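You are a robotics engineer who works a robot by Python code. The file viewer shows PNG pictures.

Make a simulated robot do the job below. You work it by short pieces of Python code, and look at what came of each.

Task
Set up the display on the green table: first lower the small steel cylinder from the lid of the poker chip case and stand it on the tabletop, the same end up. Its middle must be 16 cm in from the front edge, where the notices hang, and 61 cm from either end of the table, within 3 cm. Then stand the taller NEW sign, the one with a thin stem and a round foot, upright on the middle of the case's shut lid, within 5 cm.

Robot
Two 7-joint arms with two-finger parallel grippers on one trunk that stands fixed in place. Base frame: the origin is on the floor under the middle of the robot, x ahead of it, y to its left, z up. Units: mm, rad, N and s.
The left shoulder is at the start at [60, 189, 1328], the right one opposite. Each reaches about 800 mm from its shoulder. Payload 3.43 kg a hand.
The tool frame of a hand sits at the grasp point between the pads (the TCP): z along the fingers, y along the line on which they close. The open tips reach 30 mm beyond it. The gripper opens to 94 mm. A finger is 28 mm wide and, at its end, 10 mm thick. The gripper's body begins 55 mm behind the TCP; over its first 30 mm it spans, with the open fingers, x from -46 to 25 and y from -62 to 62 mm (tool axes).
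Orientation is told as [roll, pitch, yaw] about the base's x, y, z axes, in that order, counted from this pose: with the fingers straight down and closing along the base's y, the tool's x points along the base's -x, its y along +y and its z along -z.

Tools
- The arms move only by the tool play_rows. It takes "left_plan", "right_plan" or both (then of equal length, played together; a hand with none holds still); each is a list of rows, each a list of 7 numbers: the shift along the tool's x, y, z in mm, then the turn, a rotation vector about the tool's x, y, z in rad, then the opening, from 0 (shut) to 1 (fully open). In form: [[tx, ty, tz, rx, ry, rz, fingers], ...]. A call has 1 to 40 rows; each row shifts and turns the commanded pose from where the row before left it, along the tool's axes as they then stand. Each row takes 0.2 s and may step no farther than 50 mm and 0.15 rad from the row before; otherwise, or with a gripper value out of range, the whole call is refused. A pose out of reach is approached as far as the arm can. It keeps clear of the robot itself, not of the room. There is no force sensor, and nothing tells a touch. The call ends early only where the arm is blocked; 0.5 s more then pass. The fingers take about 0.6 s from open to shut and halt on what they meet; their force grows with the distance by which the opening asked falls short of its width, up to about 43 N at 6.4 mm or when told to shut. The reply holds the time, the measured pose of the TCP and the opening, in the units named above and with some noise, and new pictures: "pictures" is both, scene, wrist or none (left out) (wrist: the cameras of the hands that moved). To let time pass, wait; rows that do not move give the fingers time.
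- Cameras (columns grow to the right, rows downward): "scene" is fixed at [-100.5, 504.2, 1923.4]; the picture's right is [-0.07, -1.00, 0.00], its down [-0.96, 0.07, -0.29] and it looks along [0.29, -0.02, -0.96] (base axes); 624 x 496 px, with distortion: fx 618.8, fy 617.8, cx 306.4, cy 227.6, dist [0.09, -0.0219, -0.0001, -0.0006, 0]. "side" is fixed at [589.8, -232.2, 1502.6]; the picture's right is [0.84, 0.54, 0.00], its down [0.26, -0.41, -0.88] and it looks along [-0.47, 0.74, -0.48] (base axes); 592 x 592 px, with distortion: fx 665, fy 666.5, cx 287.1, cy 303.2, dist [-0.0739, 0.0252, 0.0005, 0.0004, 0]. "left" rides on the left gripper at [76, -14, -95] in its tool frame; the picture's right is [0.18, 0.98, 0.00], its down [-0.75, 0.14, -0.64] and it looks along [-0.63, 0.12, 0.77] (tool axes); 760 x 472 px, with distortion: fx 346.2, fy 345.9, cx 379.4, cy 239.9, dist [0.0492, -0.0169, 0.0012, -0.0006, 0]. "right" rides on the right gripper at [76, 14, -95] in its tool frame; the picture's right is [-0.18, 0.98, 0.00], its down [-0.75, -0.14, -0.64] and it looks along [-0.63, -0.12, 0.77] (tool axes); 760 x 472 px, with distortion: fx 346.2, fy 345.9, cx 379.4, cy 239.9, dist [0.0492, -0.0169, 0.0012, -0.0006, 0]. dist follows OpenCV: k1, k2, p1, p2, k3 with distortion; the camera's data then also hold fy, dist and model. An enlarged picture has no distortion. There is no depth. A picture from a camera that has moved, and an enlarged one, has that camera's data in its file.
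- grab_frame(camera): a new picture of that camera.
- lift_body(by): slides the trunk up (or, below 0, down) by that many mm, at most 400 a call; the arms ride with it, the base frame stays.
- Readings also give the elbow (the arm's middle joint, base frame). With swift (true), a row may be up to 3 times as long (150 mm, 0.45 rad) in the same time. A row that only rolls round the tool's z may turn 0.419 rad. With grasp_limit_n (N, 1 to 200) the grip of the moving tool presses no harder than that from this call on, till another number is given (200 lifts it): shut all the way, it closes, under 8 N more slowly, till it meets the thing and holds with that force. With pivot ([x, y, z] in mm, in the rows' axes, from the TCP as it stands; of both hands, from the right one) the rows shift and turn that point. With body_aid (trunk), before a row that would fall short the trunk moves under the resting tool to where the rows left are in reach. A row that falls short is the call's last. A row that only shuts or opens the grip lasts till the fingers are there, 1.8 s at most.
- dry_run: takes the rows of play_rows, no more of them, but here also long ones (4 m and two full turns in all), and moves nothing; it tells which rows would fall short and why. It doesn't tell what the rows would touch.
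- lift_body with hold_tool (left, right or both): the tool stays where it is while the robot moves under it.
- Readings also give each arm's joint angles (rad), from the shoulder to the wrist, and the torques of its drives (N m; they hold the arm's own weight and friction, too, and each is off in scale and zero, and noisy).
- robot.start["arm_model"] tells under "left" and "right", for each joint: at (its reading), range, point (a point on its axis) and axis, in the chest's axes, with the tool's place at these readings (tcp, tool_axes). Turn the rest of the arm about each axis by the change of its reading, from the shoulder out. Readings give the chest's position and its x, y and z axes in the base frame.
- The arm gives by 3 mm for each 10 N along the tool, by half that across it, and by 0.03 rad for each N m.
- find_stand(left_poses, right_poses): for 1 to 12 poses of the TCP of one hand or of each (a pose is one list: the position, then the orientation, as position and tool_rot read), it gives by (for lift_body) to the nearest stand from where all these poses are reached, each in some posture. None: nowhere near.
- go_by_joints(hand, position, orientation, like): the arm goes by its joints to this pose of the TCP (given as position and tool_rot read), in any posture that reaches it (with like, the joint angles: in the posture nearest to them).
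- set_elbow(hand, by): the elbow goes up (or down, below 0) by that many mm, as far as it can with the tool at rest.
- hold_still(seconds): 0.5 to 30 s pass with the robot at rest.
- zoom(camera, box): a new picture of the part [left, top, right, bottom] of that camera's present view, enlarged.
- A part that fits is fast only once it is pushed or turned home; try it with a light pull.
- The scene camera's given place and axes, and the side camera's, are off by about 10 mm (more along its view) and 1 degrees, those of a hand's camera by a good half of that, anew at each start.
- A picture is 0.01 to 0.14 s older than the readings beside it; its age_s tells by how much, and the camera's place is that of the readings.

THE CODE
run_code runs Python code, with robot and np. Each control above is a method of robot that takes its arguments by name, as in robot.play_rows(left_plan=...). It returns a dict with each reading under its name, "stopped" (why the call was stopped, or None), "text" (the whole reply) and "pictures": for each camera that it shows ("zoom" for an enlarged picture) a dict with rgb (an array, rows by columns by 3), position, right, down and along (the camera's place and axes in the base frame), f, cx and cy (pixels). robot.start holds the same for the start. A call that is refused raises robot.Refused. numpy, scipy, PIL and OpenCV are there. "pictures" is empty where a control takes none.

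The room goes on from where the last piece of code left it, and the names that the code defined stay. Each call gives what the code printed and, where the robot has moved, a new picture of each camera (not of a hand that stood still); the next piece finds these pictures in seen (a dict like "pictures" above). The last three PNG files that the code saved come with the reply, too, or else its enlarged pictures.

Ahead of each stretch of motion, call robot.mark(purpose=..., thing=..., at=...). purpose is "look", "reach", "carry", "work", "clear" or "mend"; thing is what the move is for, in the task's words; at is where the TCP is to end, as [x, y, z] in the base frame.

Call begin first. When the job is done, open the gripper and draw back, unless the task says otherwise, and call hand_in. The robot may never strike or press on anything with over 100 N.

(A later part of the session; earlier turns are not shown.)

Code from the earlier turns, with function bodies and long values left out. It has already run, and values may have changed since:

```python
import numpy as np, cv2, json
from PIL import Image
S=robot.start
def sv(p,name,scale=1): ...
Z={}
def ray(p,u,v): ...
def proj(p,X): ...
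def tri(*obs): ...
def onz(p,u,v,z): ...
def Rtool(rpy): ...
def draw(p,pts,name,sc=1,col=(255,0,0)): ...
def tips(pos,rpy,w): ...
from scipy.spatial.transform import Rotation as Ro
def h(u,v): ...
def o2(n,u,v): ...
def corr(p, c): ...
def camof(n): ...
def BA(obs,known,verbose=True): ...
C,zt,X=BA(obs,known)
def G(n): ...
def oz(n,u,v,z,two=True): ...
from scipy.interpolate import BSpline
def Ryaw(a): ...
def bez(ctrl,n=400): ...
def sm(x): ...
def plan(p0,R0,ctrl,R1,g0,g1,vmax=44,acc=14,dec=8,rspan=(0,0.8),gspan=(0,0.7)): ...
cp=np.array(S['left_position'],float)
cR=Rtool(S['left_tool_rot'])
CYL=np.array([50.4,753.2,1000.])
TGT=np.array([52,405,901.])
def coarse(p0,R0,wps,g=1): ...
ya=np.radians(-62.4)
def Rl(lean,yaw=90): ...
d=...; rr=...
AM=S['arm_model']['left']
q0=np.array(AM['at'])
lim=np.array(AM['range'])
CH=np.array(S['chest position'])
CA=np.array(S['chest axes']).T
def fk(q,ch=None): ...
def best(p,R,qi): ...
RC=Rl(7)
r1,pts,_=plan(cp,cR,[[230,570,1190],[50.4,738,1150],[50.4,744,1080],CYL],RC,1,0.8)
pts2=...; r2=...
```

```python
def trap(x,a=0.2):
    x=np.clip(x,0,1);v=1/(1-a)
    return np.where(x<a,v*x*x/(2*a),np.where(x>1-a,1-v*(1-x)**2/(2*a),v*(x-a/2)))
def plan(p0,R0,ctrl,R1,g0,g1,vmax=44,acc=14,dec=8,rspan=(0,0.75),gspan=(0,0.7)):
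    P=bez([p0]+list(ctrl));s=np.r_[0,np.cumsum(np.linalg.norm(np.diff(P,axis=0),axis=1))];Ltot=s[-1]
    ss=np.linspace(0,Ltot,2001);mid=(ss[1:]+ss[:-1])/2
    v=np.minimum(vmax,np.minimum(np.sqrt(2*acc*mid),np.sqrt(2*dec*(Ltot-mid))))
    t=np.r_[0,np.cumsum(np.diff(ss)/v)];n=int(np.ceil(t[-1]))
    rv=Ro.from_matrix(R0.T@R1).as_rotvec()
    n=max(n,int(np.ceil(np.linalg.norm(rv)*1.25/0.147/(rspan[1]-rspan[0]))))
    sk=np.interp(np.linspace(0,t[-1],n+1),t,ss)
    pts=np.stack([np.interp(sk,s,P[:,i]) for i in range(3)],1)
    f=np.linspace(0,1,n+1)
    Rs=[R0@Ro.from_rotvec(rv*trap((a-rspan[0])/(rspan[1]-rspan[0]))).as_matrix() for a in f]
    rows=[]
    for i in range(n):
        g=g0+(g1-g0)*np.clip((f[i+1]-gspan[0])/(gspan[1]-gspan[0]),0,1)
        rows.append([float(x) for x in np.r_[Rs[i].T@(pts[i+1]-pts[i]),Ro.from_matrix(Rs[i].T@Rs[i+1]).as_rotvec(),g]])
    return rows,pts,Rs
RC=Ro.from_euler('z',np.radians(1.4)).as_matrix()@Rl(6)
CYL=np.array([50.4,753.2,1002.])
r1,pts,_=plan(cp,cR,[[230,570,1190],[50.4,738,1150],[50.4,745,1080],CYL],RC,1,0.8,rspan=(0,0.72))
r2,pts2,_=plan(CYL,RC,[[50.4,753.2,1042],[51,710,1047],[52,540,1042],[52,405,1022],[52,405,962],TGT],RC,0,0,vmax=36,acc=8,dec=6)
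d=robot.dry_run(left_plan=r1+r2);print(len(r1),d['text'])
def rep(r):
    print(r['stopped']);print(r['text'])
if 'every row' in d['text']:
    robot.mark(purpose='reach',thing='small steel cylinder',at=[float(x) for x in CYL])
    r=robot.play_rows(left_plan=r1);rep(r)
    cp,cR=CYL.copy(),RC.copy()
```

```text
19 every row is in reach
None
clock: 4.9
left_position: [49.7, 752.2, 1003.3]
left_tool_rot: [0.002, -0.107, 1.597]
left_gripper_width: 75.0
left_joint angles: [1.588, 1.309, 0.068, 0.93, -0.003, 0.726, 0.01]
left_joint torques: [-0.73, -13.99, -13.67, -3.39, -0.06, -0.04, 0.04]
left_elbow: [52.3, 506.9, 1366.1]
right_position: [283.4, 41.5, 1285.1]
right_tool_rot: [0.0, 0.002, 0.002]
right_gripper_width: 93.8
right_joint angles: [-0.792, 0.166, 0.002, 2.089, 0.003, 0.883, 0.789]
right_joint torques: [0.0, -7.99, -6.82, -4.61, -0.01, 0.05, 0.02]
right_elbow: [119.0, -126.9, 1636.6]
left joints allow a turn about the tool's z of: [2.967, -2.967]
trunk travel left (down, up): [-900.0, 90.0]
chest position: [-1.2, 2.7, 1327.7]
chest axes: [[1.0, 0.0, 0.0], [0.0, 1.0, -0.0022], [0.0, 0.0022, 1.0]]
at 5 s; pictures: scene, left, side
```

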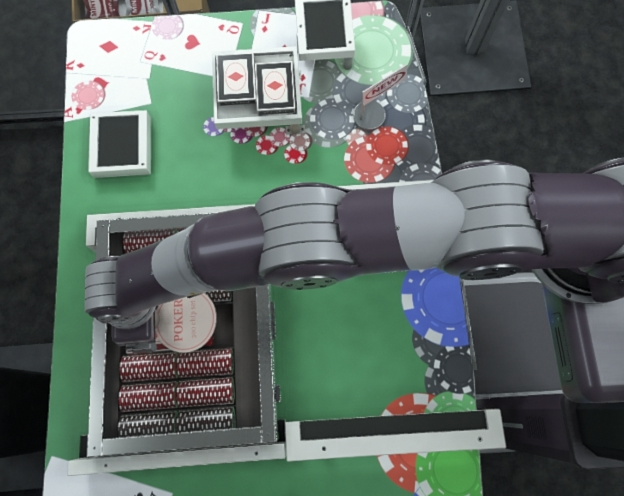

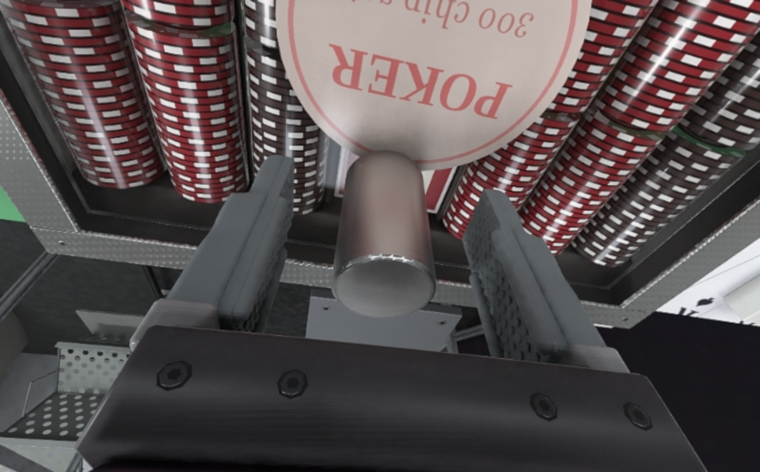

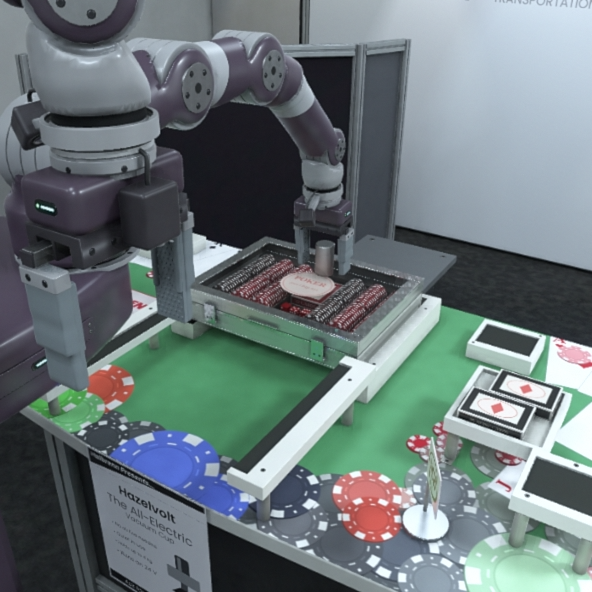

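```python
Z['left_1']=seen['left']
Z['side_g1']=robot.zoom(camera='side',box=[275,195,375,295])['pictures']['zoom']
def circ(c,r,n=16): return np.array([[c[0]+r*np.cos(a),c[1]+r*np.sin(a),c[2]] for a in np.arange(n)*2*np.pi/n])
T1=tips(r['left_position'],r['left_tool_rot'],75)
pp=np.r_[T1,circ(X['cyl_top'],17.5,8),circ([50.5,753,959.5],17.5,8)]
draw(G('left_1'),pp,'a.png',2);draw(G('side_g1'),pp,'b.png',2)
print(oz('left_1',384,286,1019.2,False))
```

```text
[  49.3  755.7 1019.2]
at 5 s; pictures: a.png, b.png
```

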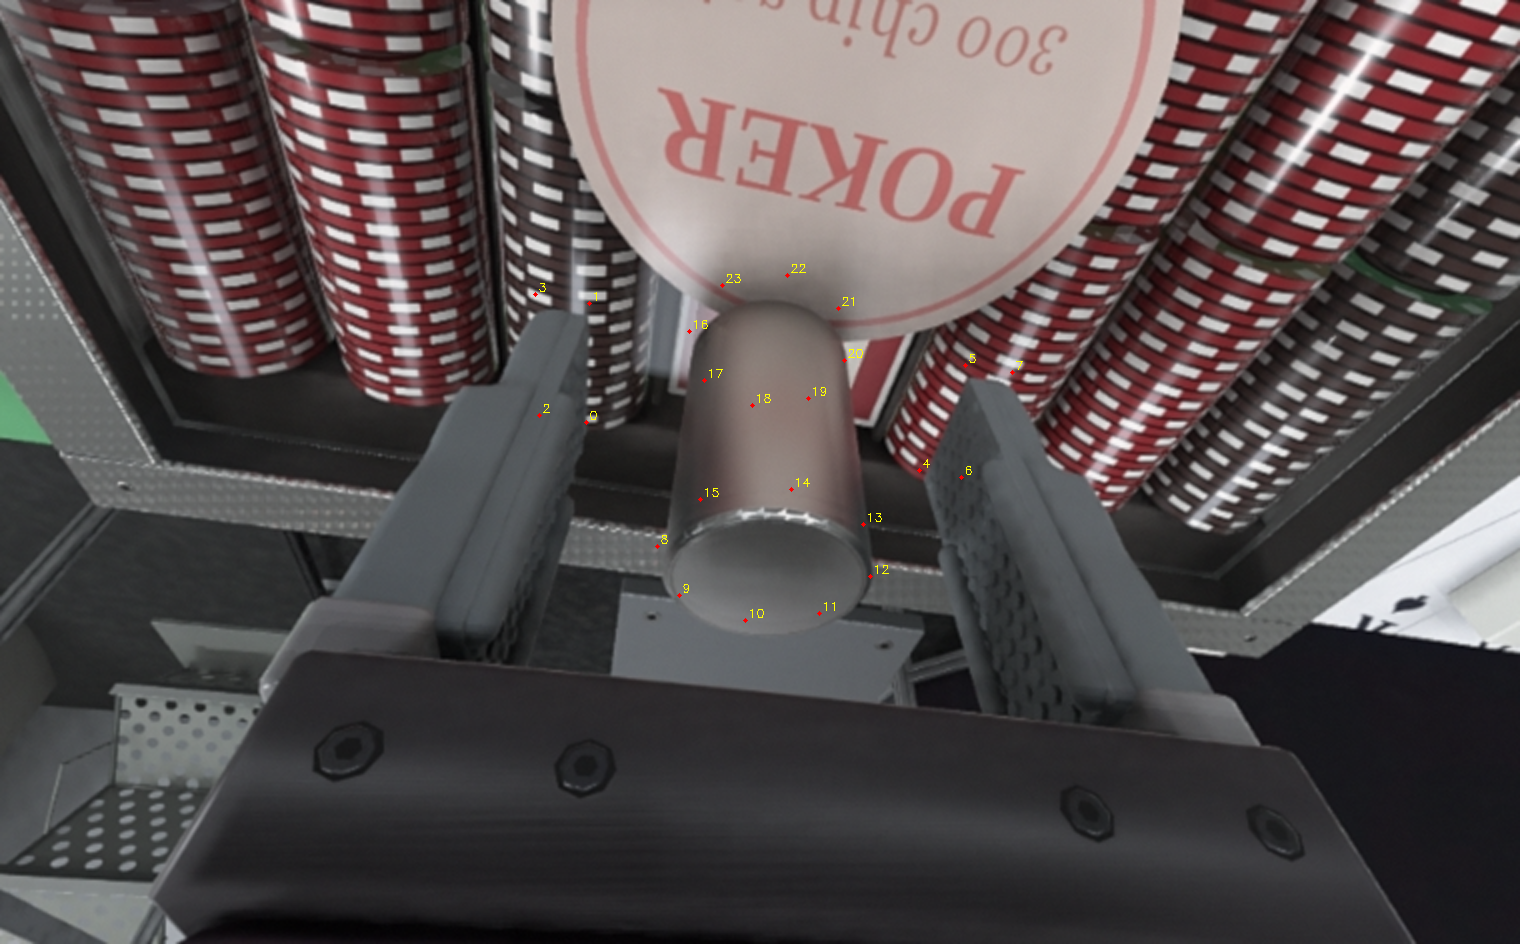

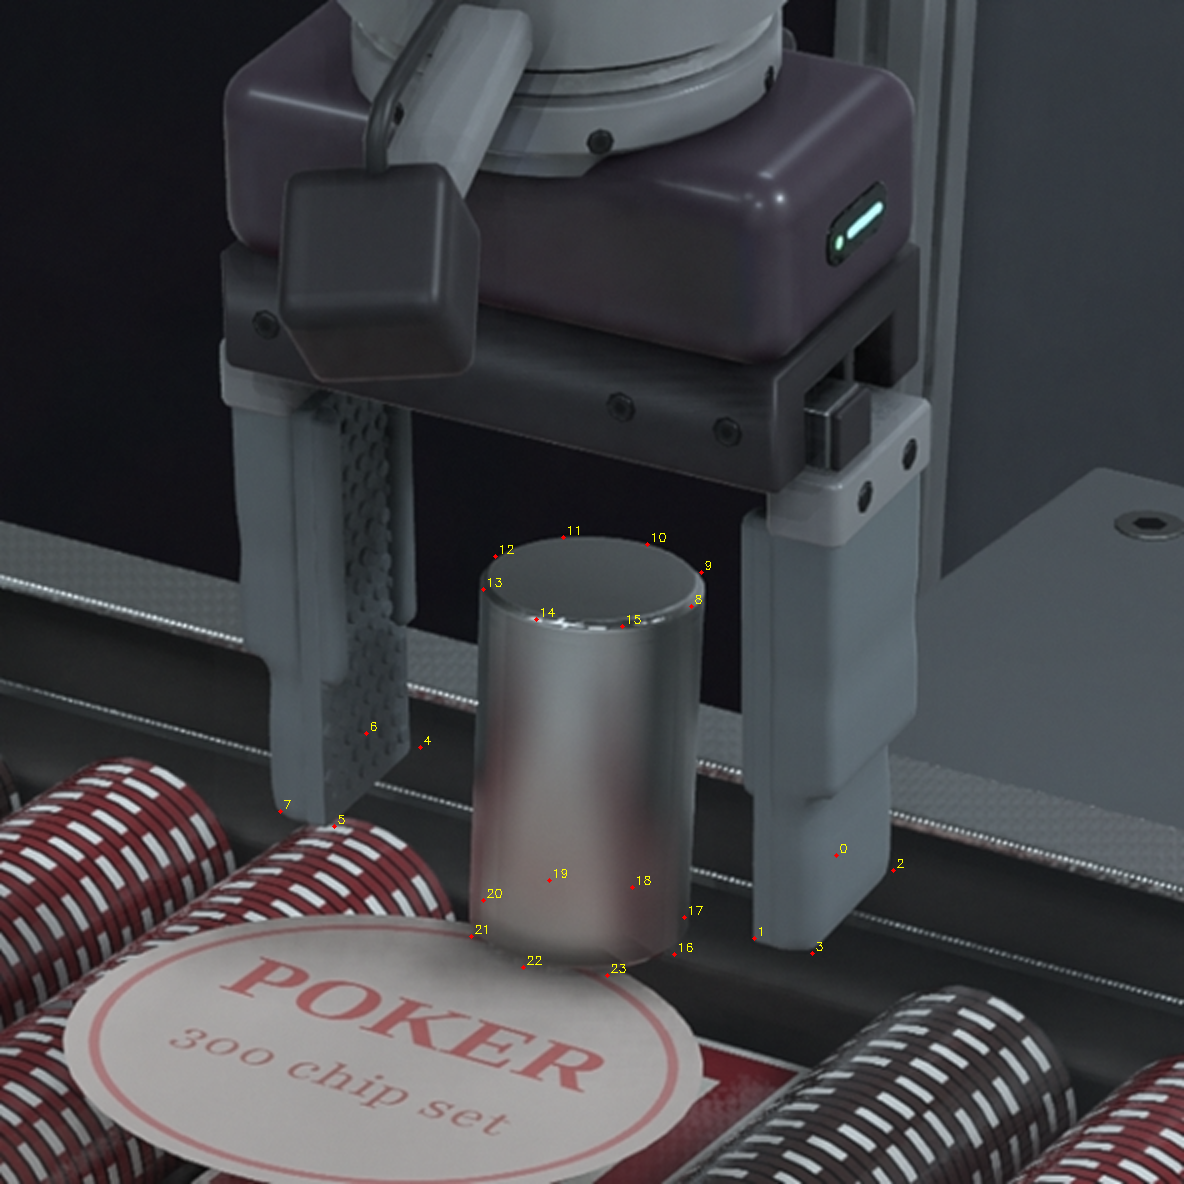

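```python
r=robot.play_rows(left_plan=[[0,0,0,0,0,0,0]]);print(r['left_gripper_width'],r['left_position'],r['left_joint torques'])
rg=r
TGT=np.array([52,405,904.])
r2,pts2,_=plan(cp,cR,[[50.4,753.2,1044],[51,710,1049],[52,540,1044],[52,405,1024],[52,405,964],TGT],RC,0,0,vmax=36,acc=8,dec=4)
d=robot.dry_run(left_plan=r2);print(len(r2),d['text'])
if 30<r['left_gripper_width']<37 and 'every row' in d['text']:
    robot.mark(purpose='carry',thing='small steel cylinder',at=[float(x) for x in TGT])
    r=robot.play_rows(left_plan=r2);rep(r)
    cp=TGT.copy()
```

```text
36.4 [50.0, 753.2, 1003.6] [-0.64, -14.28, -12.61, -3.14, -0.04, -0.04, 0.03]
20 every row is in reach
stopped in row 20 (left hand): the arm was blocked; the commanded pose is now the measured one
clock: 10.6
left_position: [51.1, 404.8, 925.8]
left_tool_rot: [0.0, -0.106, 1.595]
left_gripper_width: 0.0
left_joint angles: [1.613, 0.857, 0.782, 1.932, -0.003, -0.534, -0.014]
left_joint torques: [-0.44, -7.94, -4.77, 0.96, 0.0, -0.07, -0.03]
left_elbow: [45.6, 463.3, 1391.3]
right_position: [283.3, 40.6, 1285.1]
right_tool_rot: [0.0, 0.002, 0.002]
right_gripper_width: 93.8
right_joint angles: [-0.798, 0.169, 0.016, 2.086, 0.002, 0.871, 0.794]
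right_joint torques: [-0.39, -7.53, -6.53, -4.8, -0.05, -0.05, 0.05]
right_elbow: [123.0, -123.5, 1639.2]
left joints allow a turn about the tool's z of: [2.967, -2.967]
trunk travel left (down, up): [-905.0, 85.0]
chest position: [-0.3, 1.3, 1331.1]
chest axes: [[1.0, 0.0, 0.0001], [0.0, 1.0, -0.0004], [-0.0001, 0.0004, 1.0]]
stopped in row 20 (left hand): the arm was blocked; the commanded pose is now the measured one
at 11 s; pictures: scene, left, side
```

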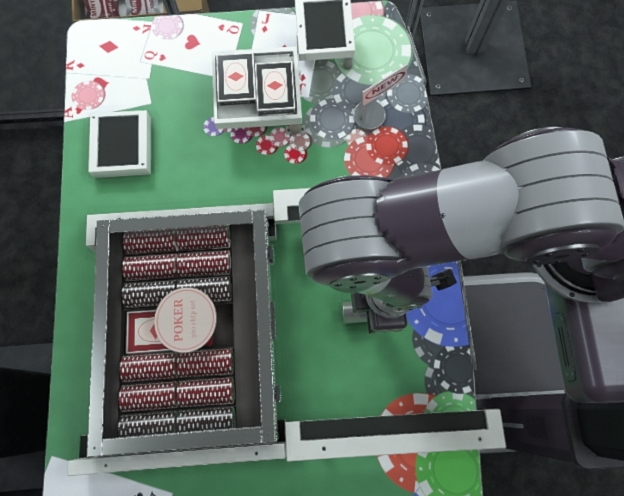

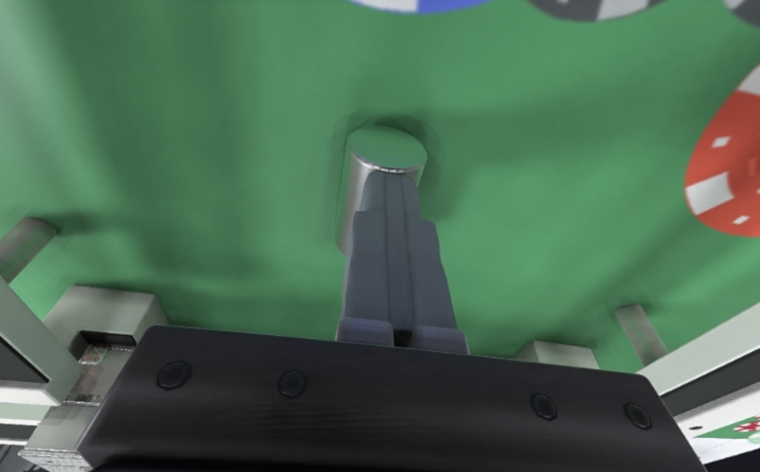

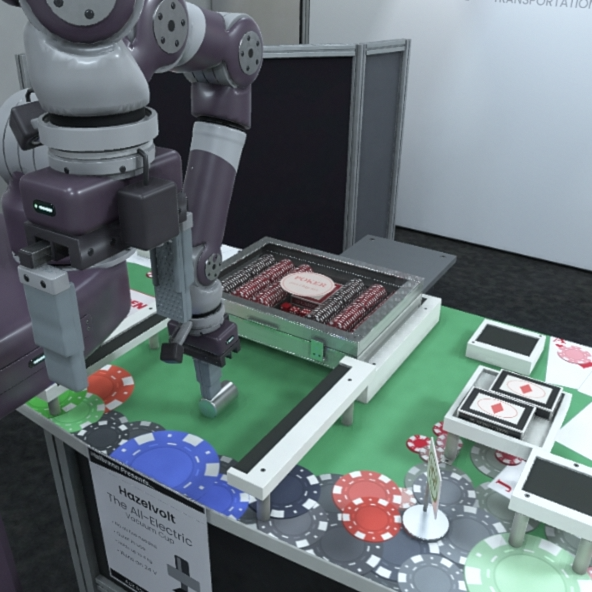

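```python
Z['left_2']=seen['left'];rb=r
Z['side_f']=robot.zoom(camera='side',box=[170,345,265,440])['pictures']['zoom']
Z['scene_f']=robot.zoom(camera='scene',box=[315,275,415,355])['pictures']['zoom']
Z['left_f']=robot.zoom(camera='left',box=[280,110,500,270])['pictures']['zoom']
sv(Z['side_f'],'a.png',2);sv(Z['scene_f'],'b.png',2);sv(Z['left_f'],'c.png',2)
print(rg['text'])
```

```text
clock: 6.0
left_position: [50.0, 753.2, 1003.6]
left_tool_rot: [0.001, -0.107, 1.595]
left_gripper_width: 36.4
left_joint angles: [1.59, 1.312, 0.066, 0.929, -0.002, 0.724, 0.007]
left_joint torques: [-0.64, -14.28, -12.61, -3.14, -0.04, -0.04, 0.03]
left_elbow: [55.8, 504.4, 1366.3]
right_position: [283.4, 41.4, 1285.1]
right_tool_rot: [0.0, 0.002, 0.002]
right_gripper_width: 93.8
right_joint angles: [-0.792, 0.166, 0.002, 2.089, 0.003, 0.883, 0.789]
right_joint torques: [-0.29, -7.63, -6.76, -4.78, -0.02, 0.05, 0.06]
right_elbow: [119.0, -126.9, 1636.6]
left joints allow a turn about the tool's z of: [2.967, -2.967]
trunk travel left (down, up): [-900.0, 90.0]
chest position: [-1.1, 2.5, 1327.7]
chest axes: [[1.0, -0.0001, -0.0001], [0.0001, 1.0, -0.0021], [0.0001, 0.0021, 1.0]]
at 11 s; pictures: a.png, b.png, c.png
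```

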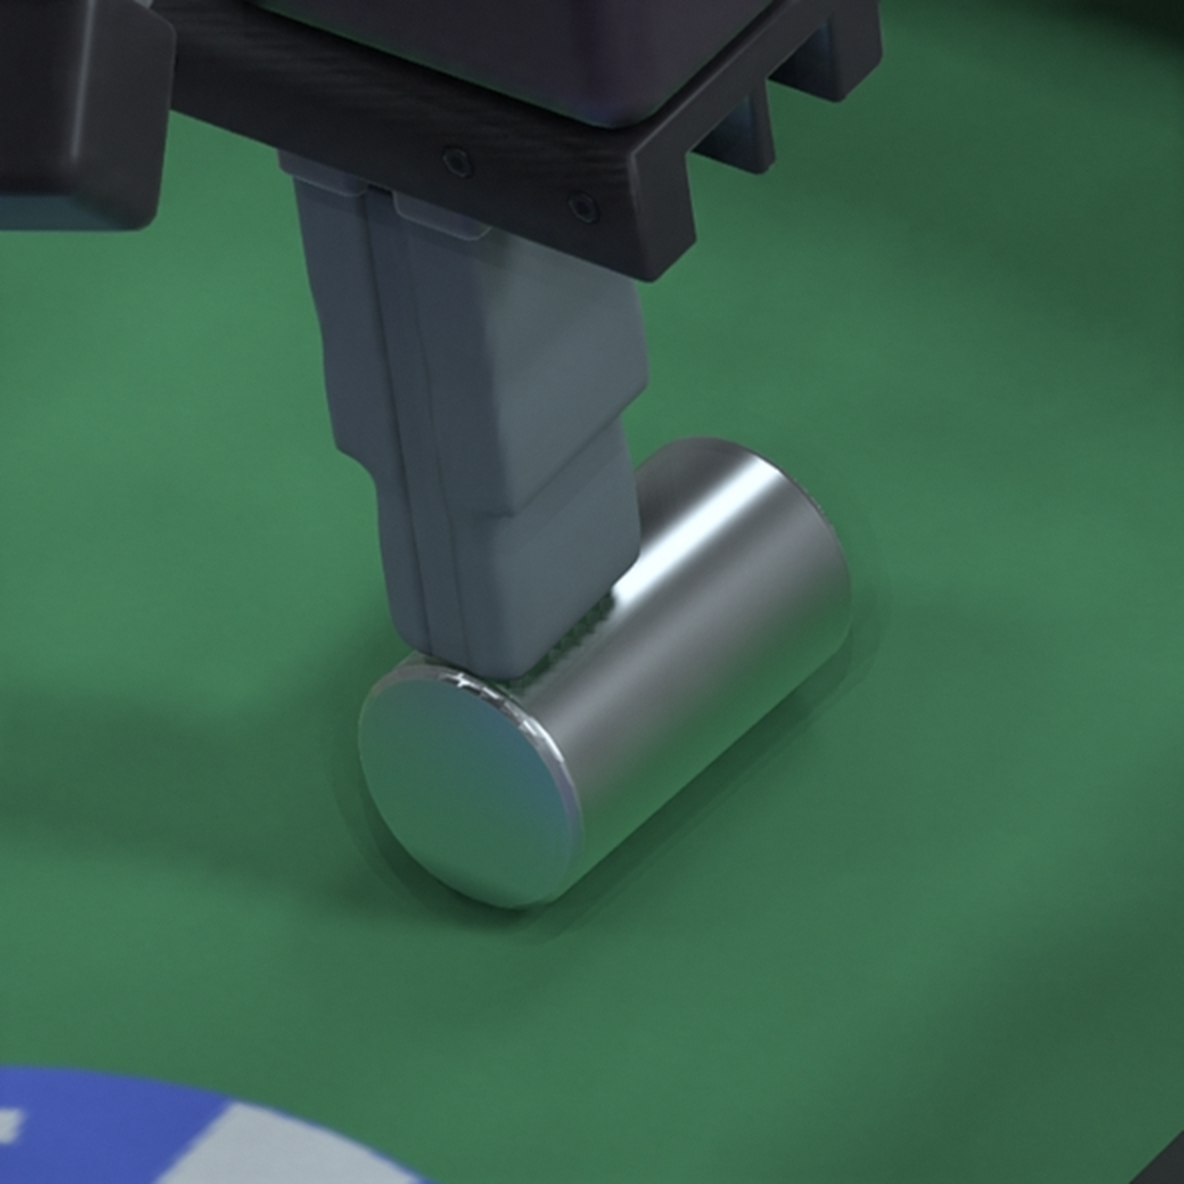

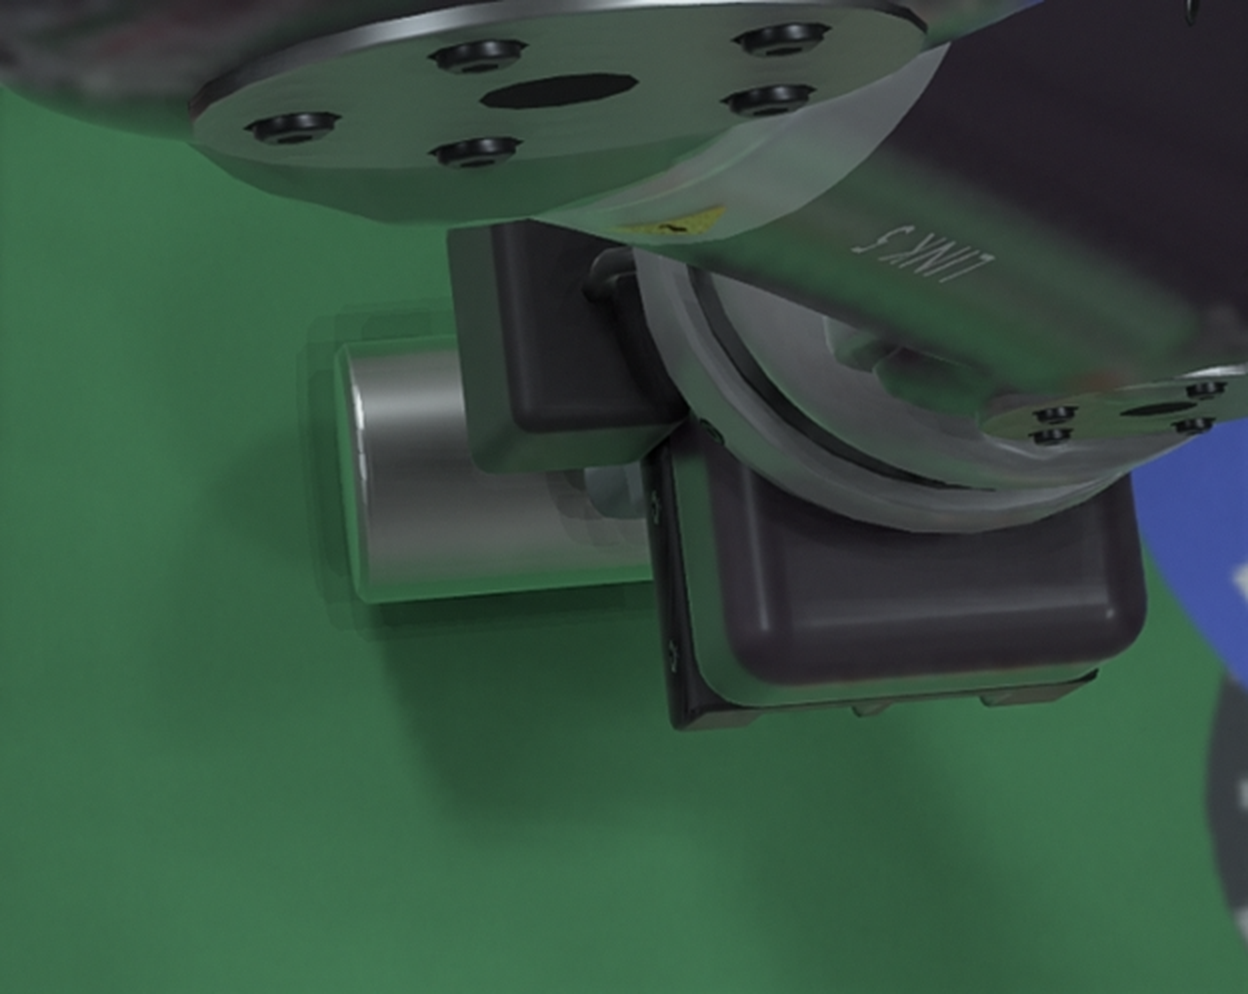

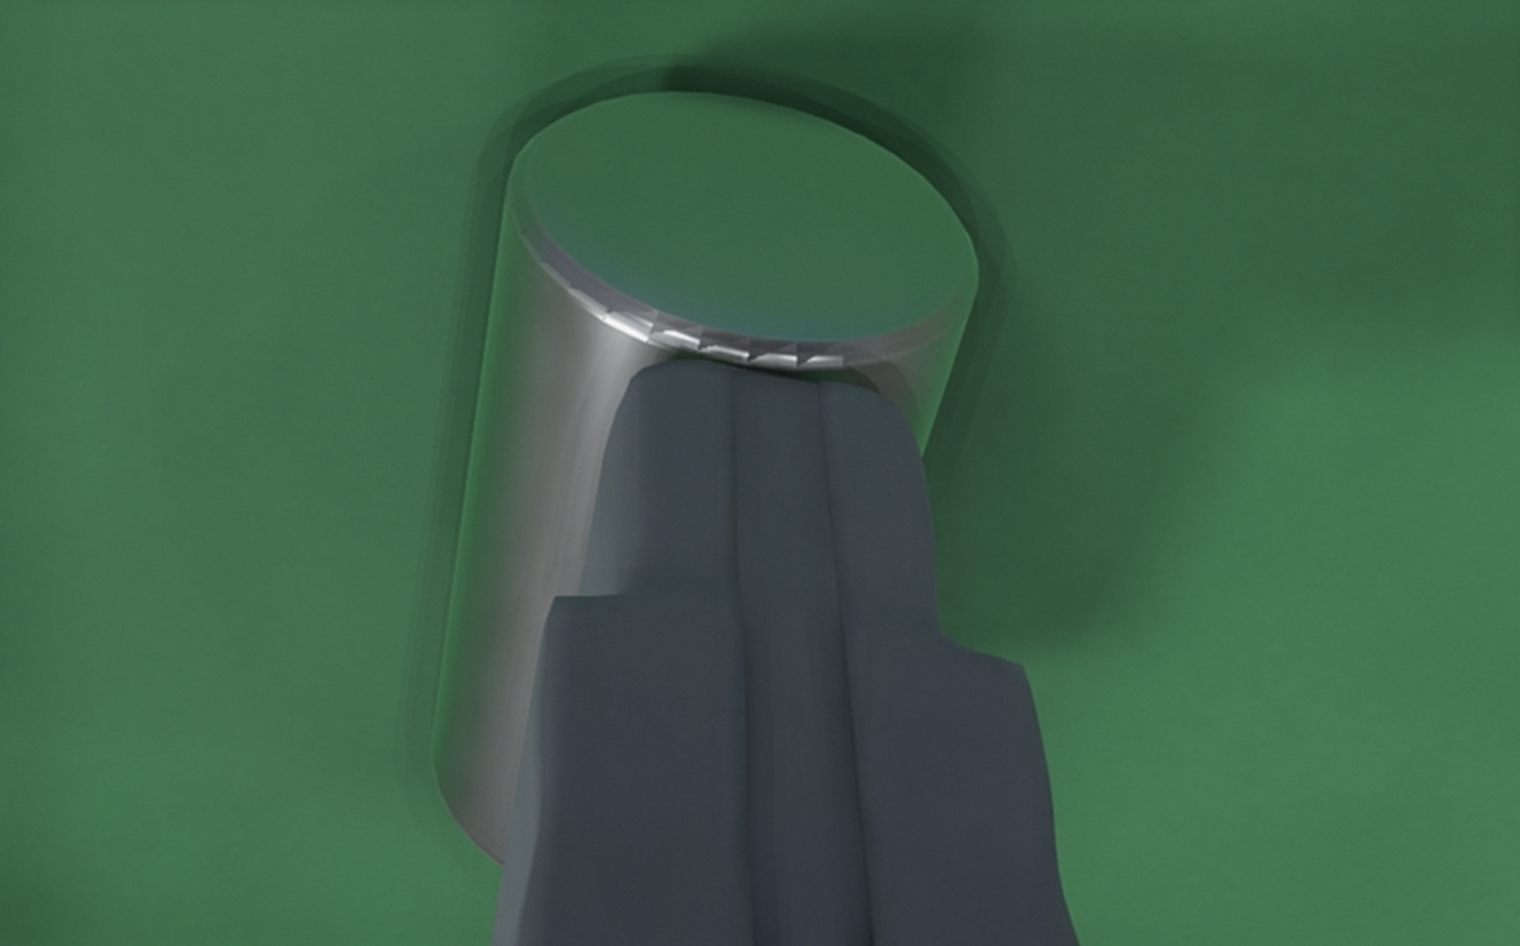

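```python
def crop(p,box,sc): 
    return np.array(Image.fromarray(p['rgb']).crop(box).resize((int((box[2]-box[0])*sc),int((box[3]-box[1])*sc)),Image.BICUBIC))
a=crop(Z['left_1'],(320,135,450,325),5);b=crop(Z['left_2'],(320,100,450,290),5)
sv(np.concatenate([a,b],1),'a.png')
a=crop(Z['scene_cyl'],(85,150,275,320),3.5);b=crop(Z['scene_f'],(150,150,340,320),3.5)
c=crop(Z['side_g1'],(220,250,410,420),3.5);d_=crop(Z['side_g1'],(220,380,410,550),3.5)
sv(np.concatenate([np.concatenate([a,b],1),np.concatenate([c,d_],1)],0),'b.png')
# rib geometry from the right gripper's far finger at the start
def onplane(p,u,v,P,n):
    o,d=ray(p,u,v);return o+d*((P-o)@n)/(d@n)
Rr=Rtool(S['right_tool_rot']);pr=np.array(S['right_position'])
for nm,(u,v),off in [('tipL',(884,673),0),('tipR',(1044,730),0),('ribL end',(878,514),1.5),('ribR end',(1013,556),1.5),('ribR in',(992,520),0),('ribR out',(1033,520),0),('ribL in',(896,480),0),('ribL crest',(860,480),2.5)]:
    Pp=onplane(G('side_rg'),*h(u,v),pr+Rr@[0,46.9-off,0],Rr[:,1]);print(nm,(Rr.T@(Pp-pr)).round(1))
zc=zt+17.4
print('near end',oz('side_f',467,790,zc),oz('left_f',750,213,zc))
print('far end',oz('scene_f',340,345,zc),oz('scene_f',361,603,zc),oz('scene_f',455,335,zc),oz('scene_f',645,581,zc))
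```

```text
tipL [12.7 46.9 29.2]
tipR [-14.6  46.9  29. ]
ribL end [ 9.7 45.4  4.2]
ribR end [-12.8  45.4   3.6]
ribR in [-8.4 46.9  0.5]
ribR out [-15.2  46.9  -1.5]
ribL in [ 7.5 46.9 -0.7]
ribL crest [11.3 44.4 -0.7]
near end [ 55.9 391.1 878.6] [ 53.1 393.4 878.6]
far end [ 71.4 450.1 878.6] [ 36.5 450.  878.6] [ 71.8 434.5 878.6] [ 37.1 411.8 878.6]
at 11 s; pictures: a.png, b.png
```

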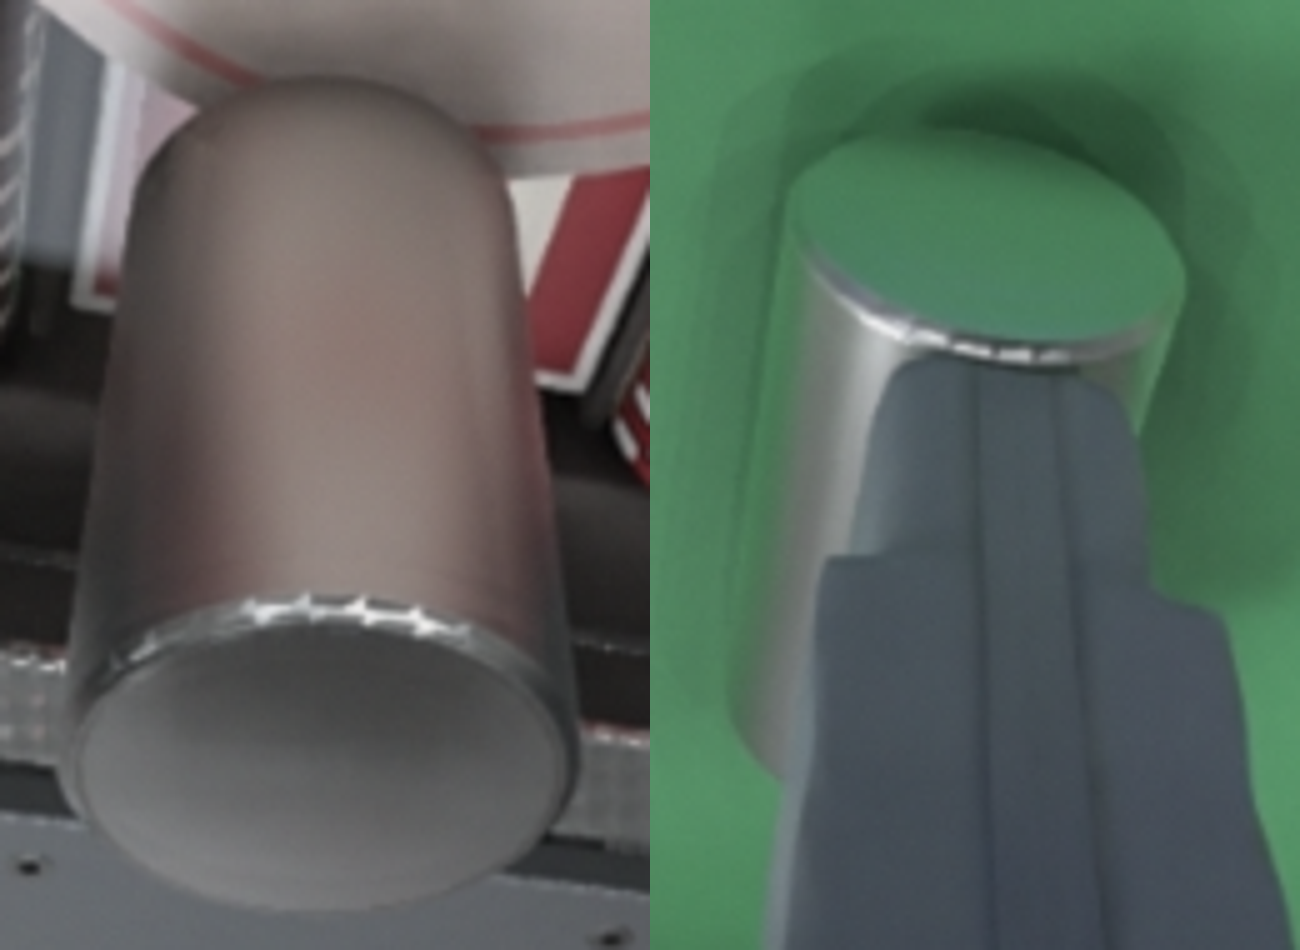

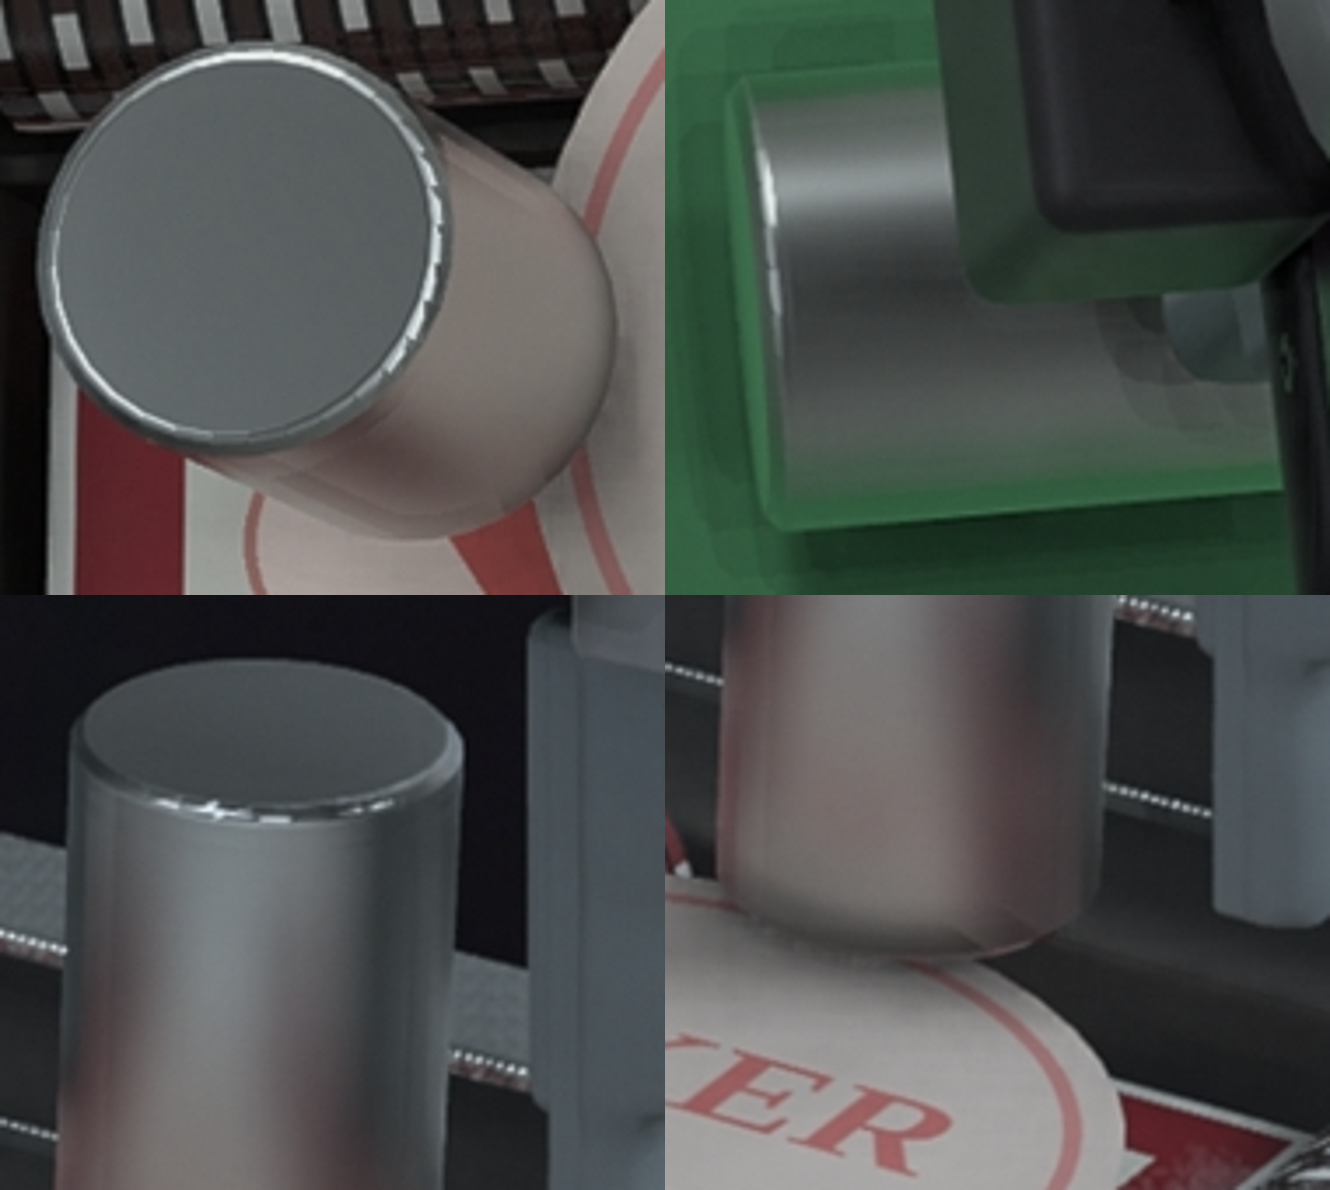

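```python
def avgzoom(cam,box,n=6):
    ps=[robot.zoom(camera=cam,box=box)['pictures']['zoom'] for _ in range(n)]
    p=dict(ps[0]);p['rgb']=np.mean([q['rgb'] for q in ps],0).round().astype(np.uint8);return p
Z['left_rim']=robot.zoom(camera='left',box=[330,120,445,190])['pictures']['zoom']
Z['scene_rim']=robot.zoom(camera='scene',box=[330,295,380,335])['pictures']['zoom']
Z['side_rim']=robot.zoom(camera='side',box=[190,370,250,430])['pictures']['zoom']
def cl(p,box,sc,rot=0):
    im=Image.fromarray(p['rgb']).crop(box);im=im.resize((int(im.width*sc),int(im.height*sc)),Image.LANCZOS)
    return im.rotate(rot,expand=True)
def sheet(ims,name):
    W=max(i.width for i in ims);H=sum(i.height+6 for i in ims);s=Image.new('RGB',(W,H));y=0
    for i in ims: s.paste(i,(0,y));y+=i.height+6
    s.save(name)
sheet([cl(Z['left_1'],(335,248,435,275),12,180),cl(Z['side_g1'],(238,290,356,322),10),cl(Z['side_cyl'],(266,142,384,174),10),cl(Z['scene_cyl'],(175,165,220,280),10,-90)],'a.png')
sheet([cl(Z['left_2'],(340,152,432,180),12),cl(Z['left_f'],(250,100,495,200),5),cl(Z['side_f'],(180,320,300,410),6)],'b.png')
sv(Z['scene_rim'],'c.png',2)
```

```text
at 11 s; pictures: a.png, b.png, c.png
```

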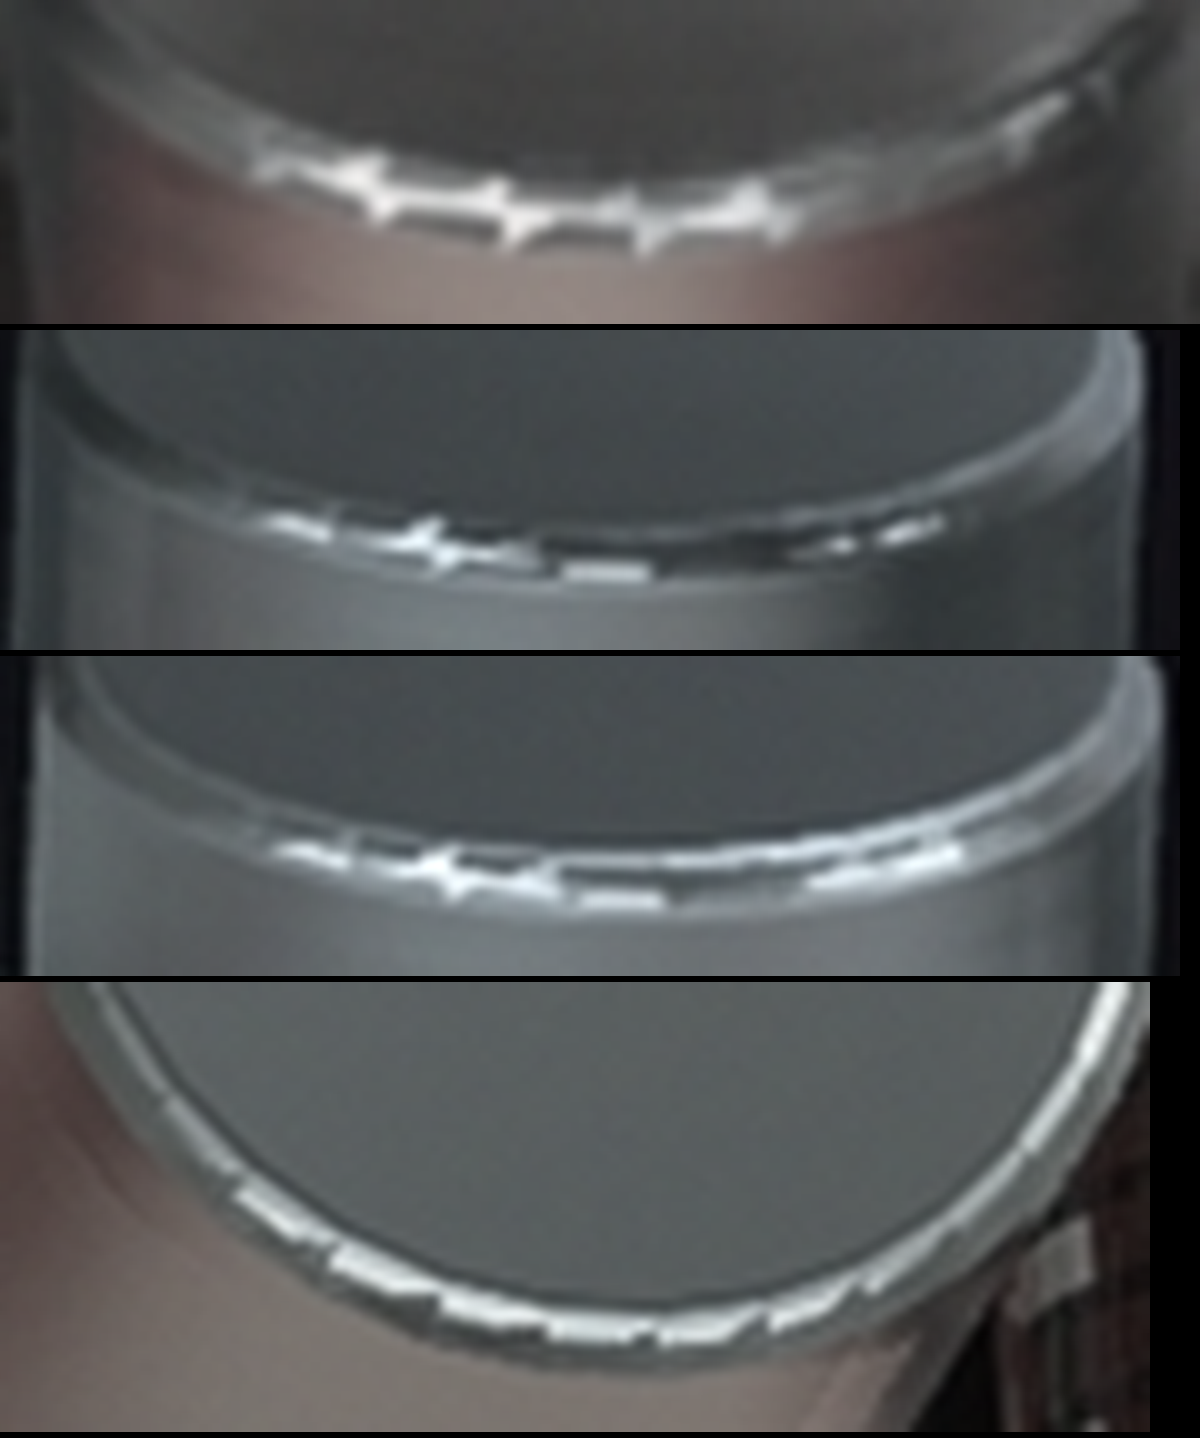

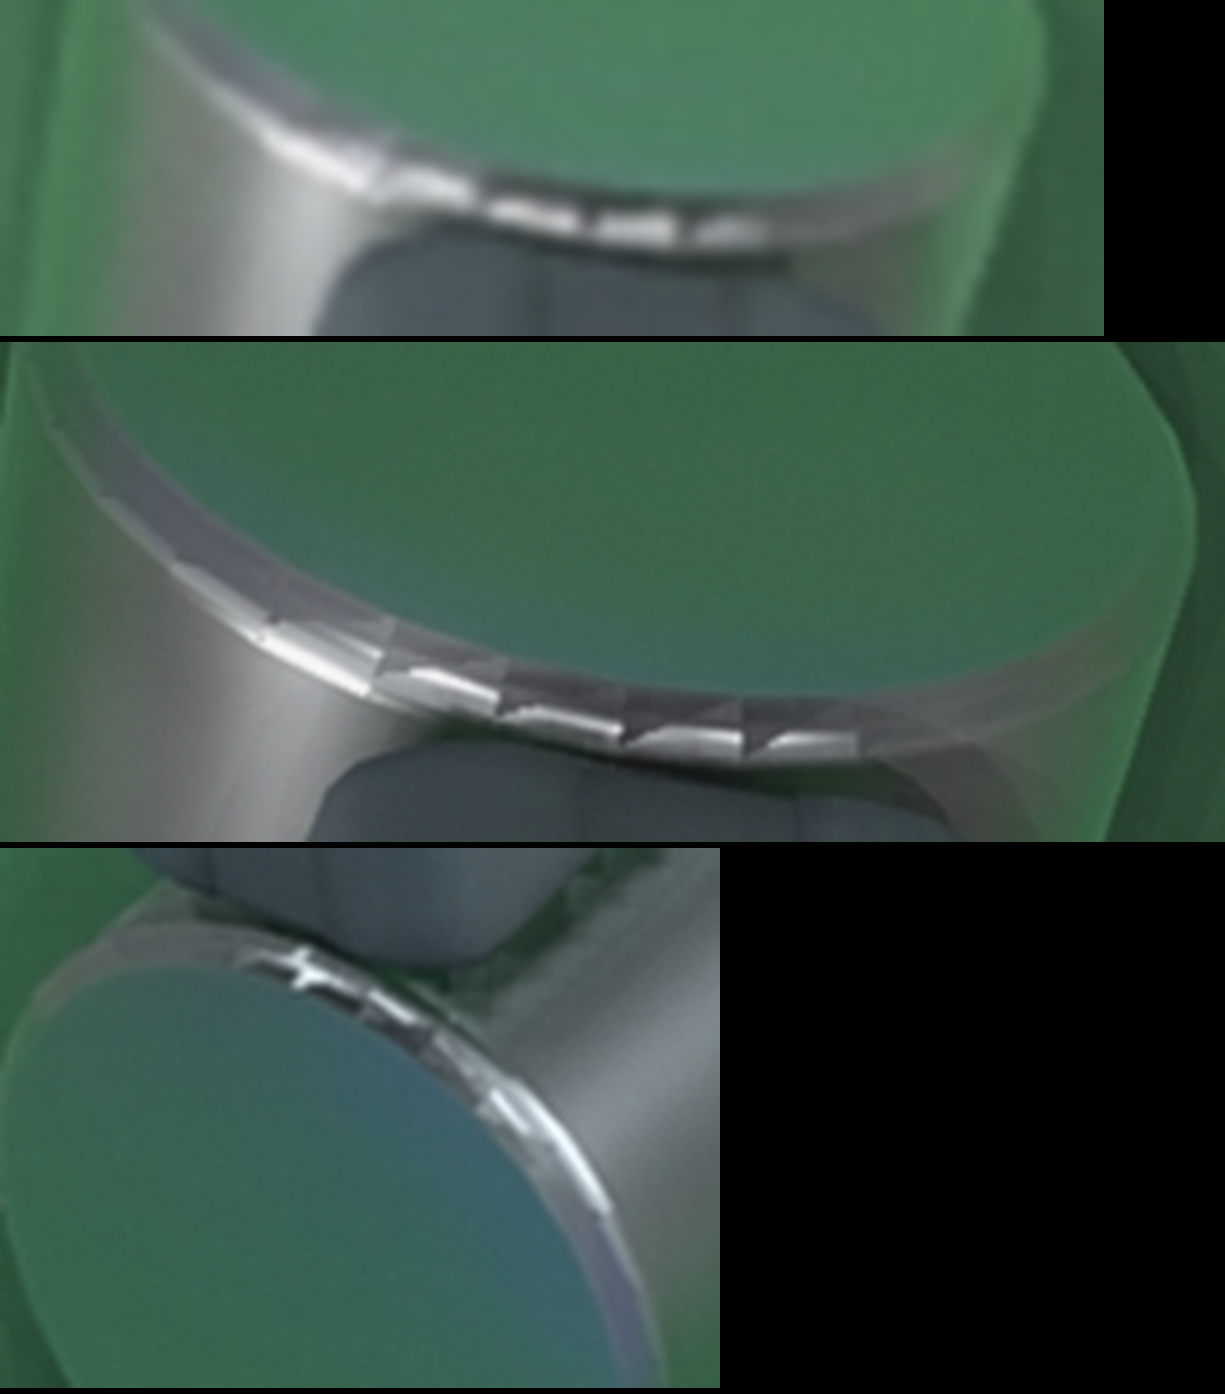

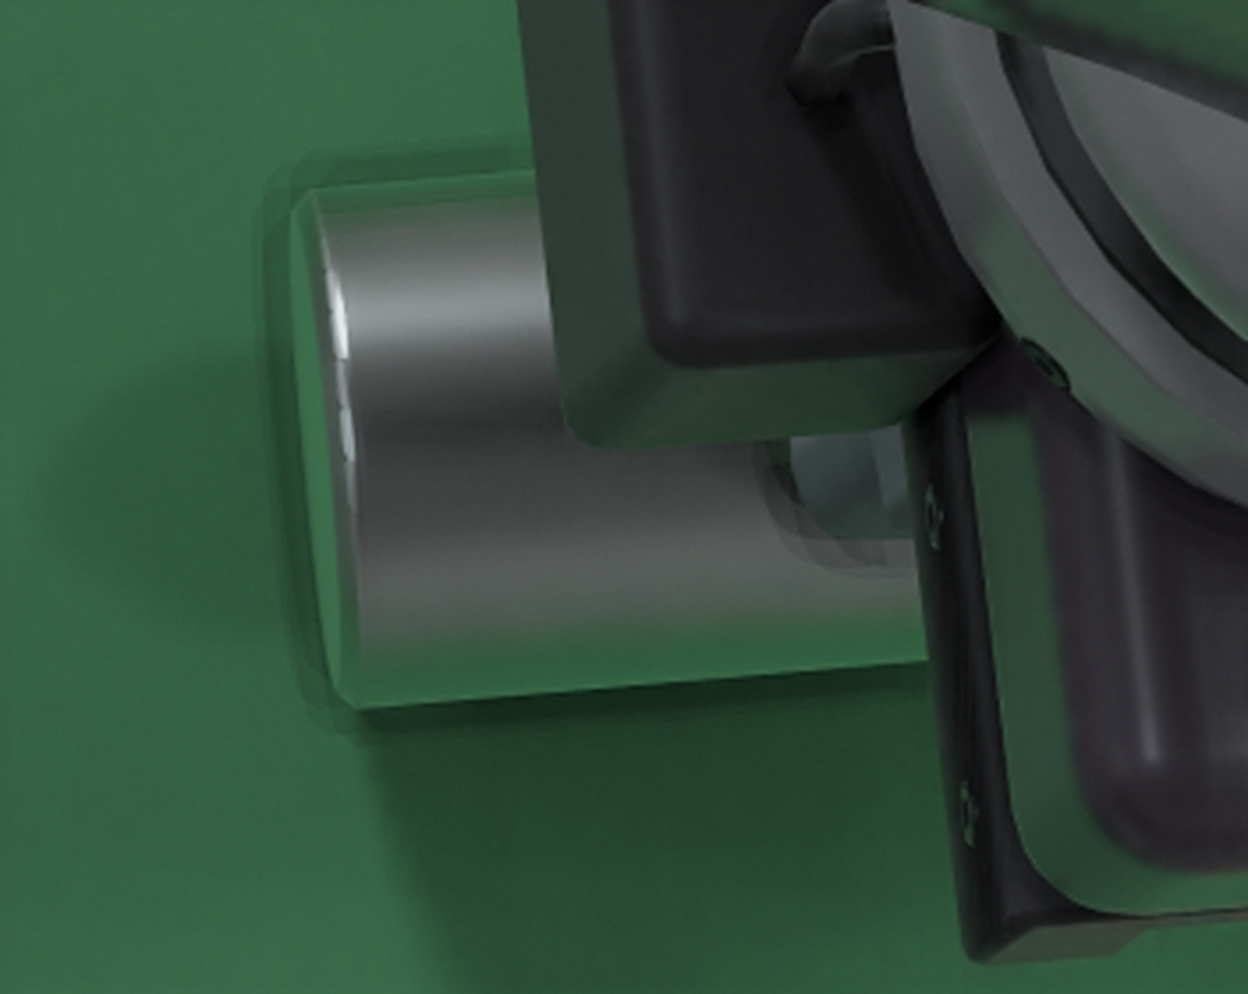

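```python
cp=np.array(rb['left_position'],float);cR=Rtool(rb['left_tool_rot'])
def Rk(lean,az=0.6): return Ro.from_euler('z',np.radians(az)).as_matrix()@Rl(lean)
def rpy(R): return [float(x) for x in Ro.from_matrix(R@np.diag([-1.,1,-1])).as_euler('xyz')]
for th in (45,40,35,30,25):
    wp=[([52,403,945],Rk(6)),([54,400,925],Rk(th)),([54,410,898],Rk(th)),([54,410,912],Rk(th)),([54,415,925],Rk(0)),([53,424,915],Rk(th-90)),([53,424,902],Rk(th-90)),([53,424,960],Rk(th-80))]
    print(th,robot.dry_run(left_plan=coarse(cp,cR,wp))['text'])
    print('   ',robot.find_stand(left_poses=[list(map(float,p))+rpy(R) for p,R in wp[1:]])['text'])
```

```text
45 every row is in reach
    by: 0.0
40 left hand would fall short: row 7 (row 7: joint 6 at its end (1 is at the shoulder); short by 11.0 mm and 0.035 rad; another posture of the arm reaches the last pose; with body_aid the robot looks for a place from which the rows are in reach)
    by: None
35 left hand would fall short: row 6, 7, 8 (row 6: joint 6 at its end (1 is at the shoulder); short by 2.0 mm and 0.122 rad; another posture of the arm reaches the last pose; with body_aid the robot looks for a place from which the rows are in reach)
    by: None
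30 left hand would fall short: row 6, 7, 8 (row 6: joint 6 at its end (1 is at the shoulder); short by 3.0 mm and 0.209 rad; no clear posture reaches the last pose from here; it does with the tool turned by [0.192, 0.122, -0.14] rad about the base axes; with body_aid the robot looks for a place from which the rows are in reach)
    by: None
25 left hand would fall short: row 6, 7, 8 (row 6: joint 6 at its end (1 is at the shoulder); short by 4.0 mm and 0.279 rad; no clear posture reaches the last pose from here; it does with the tool turned by [0.192, 0.105, -0.157] rad about the base axes; with body_aid the robot looks for a place from which the rows are in reach)
    by: None
at 11 s; pictures: scene, side
```

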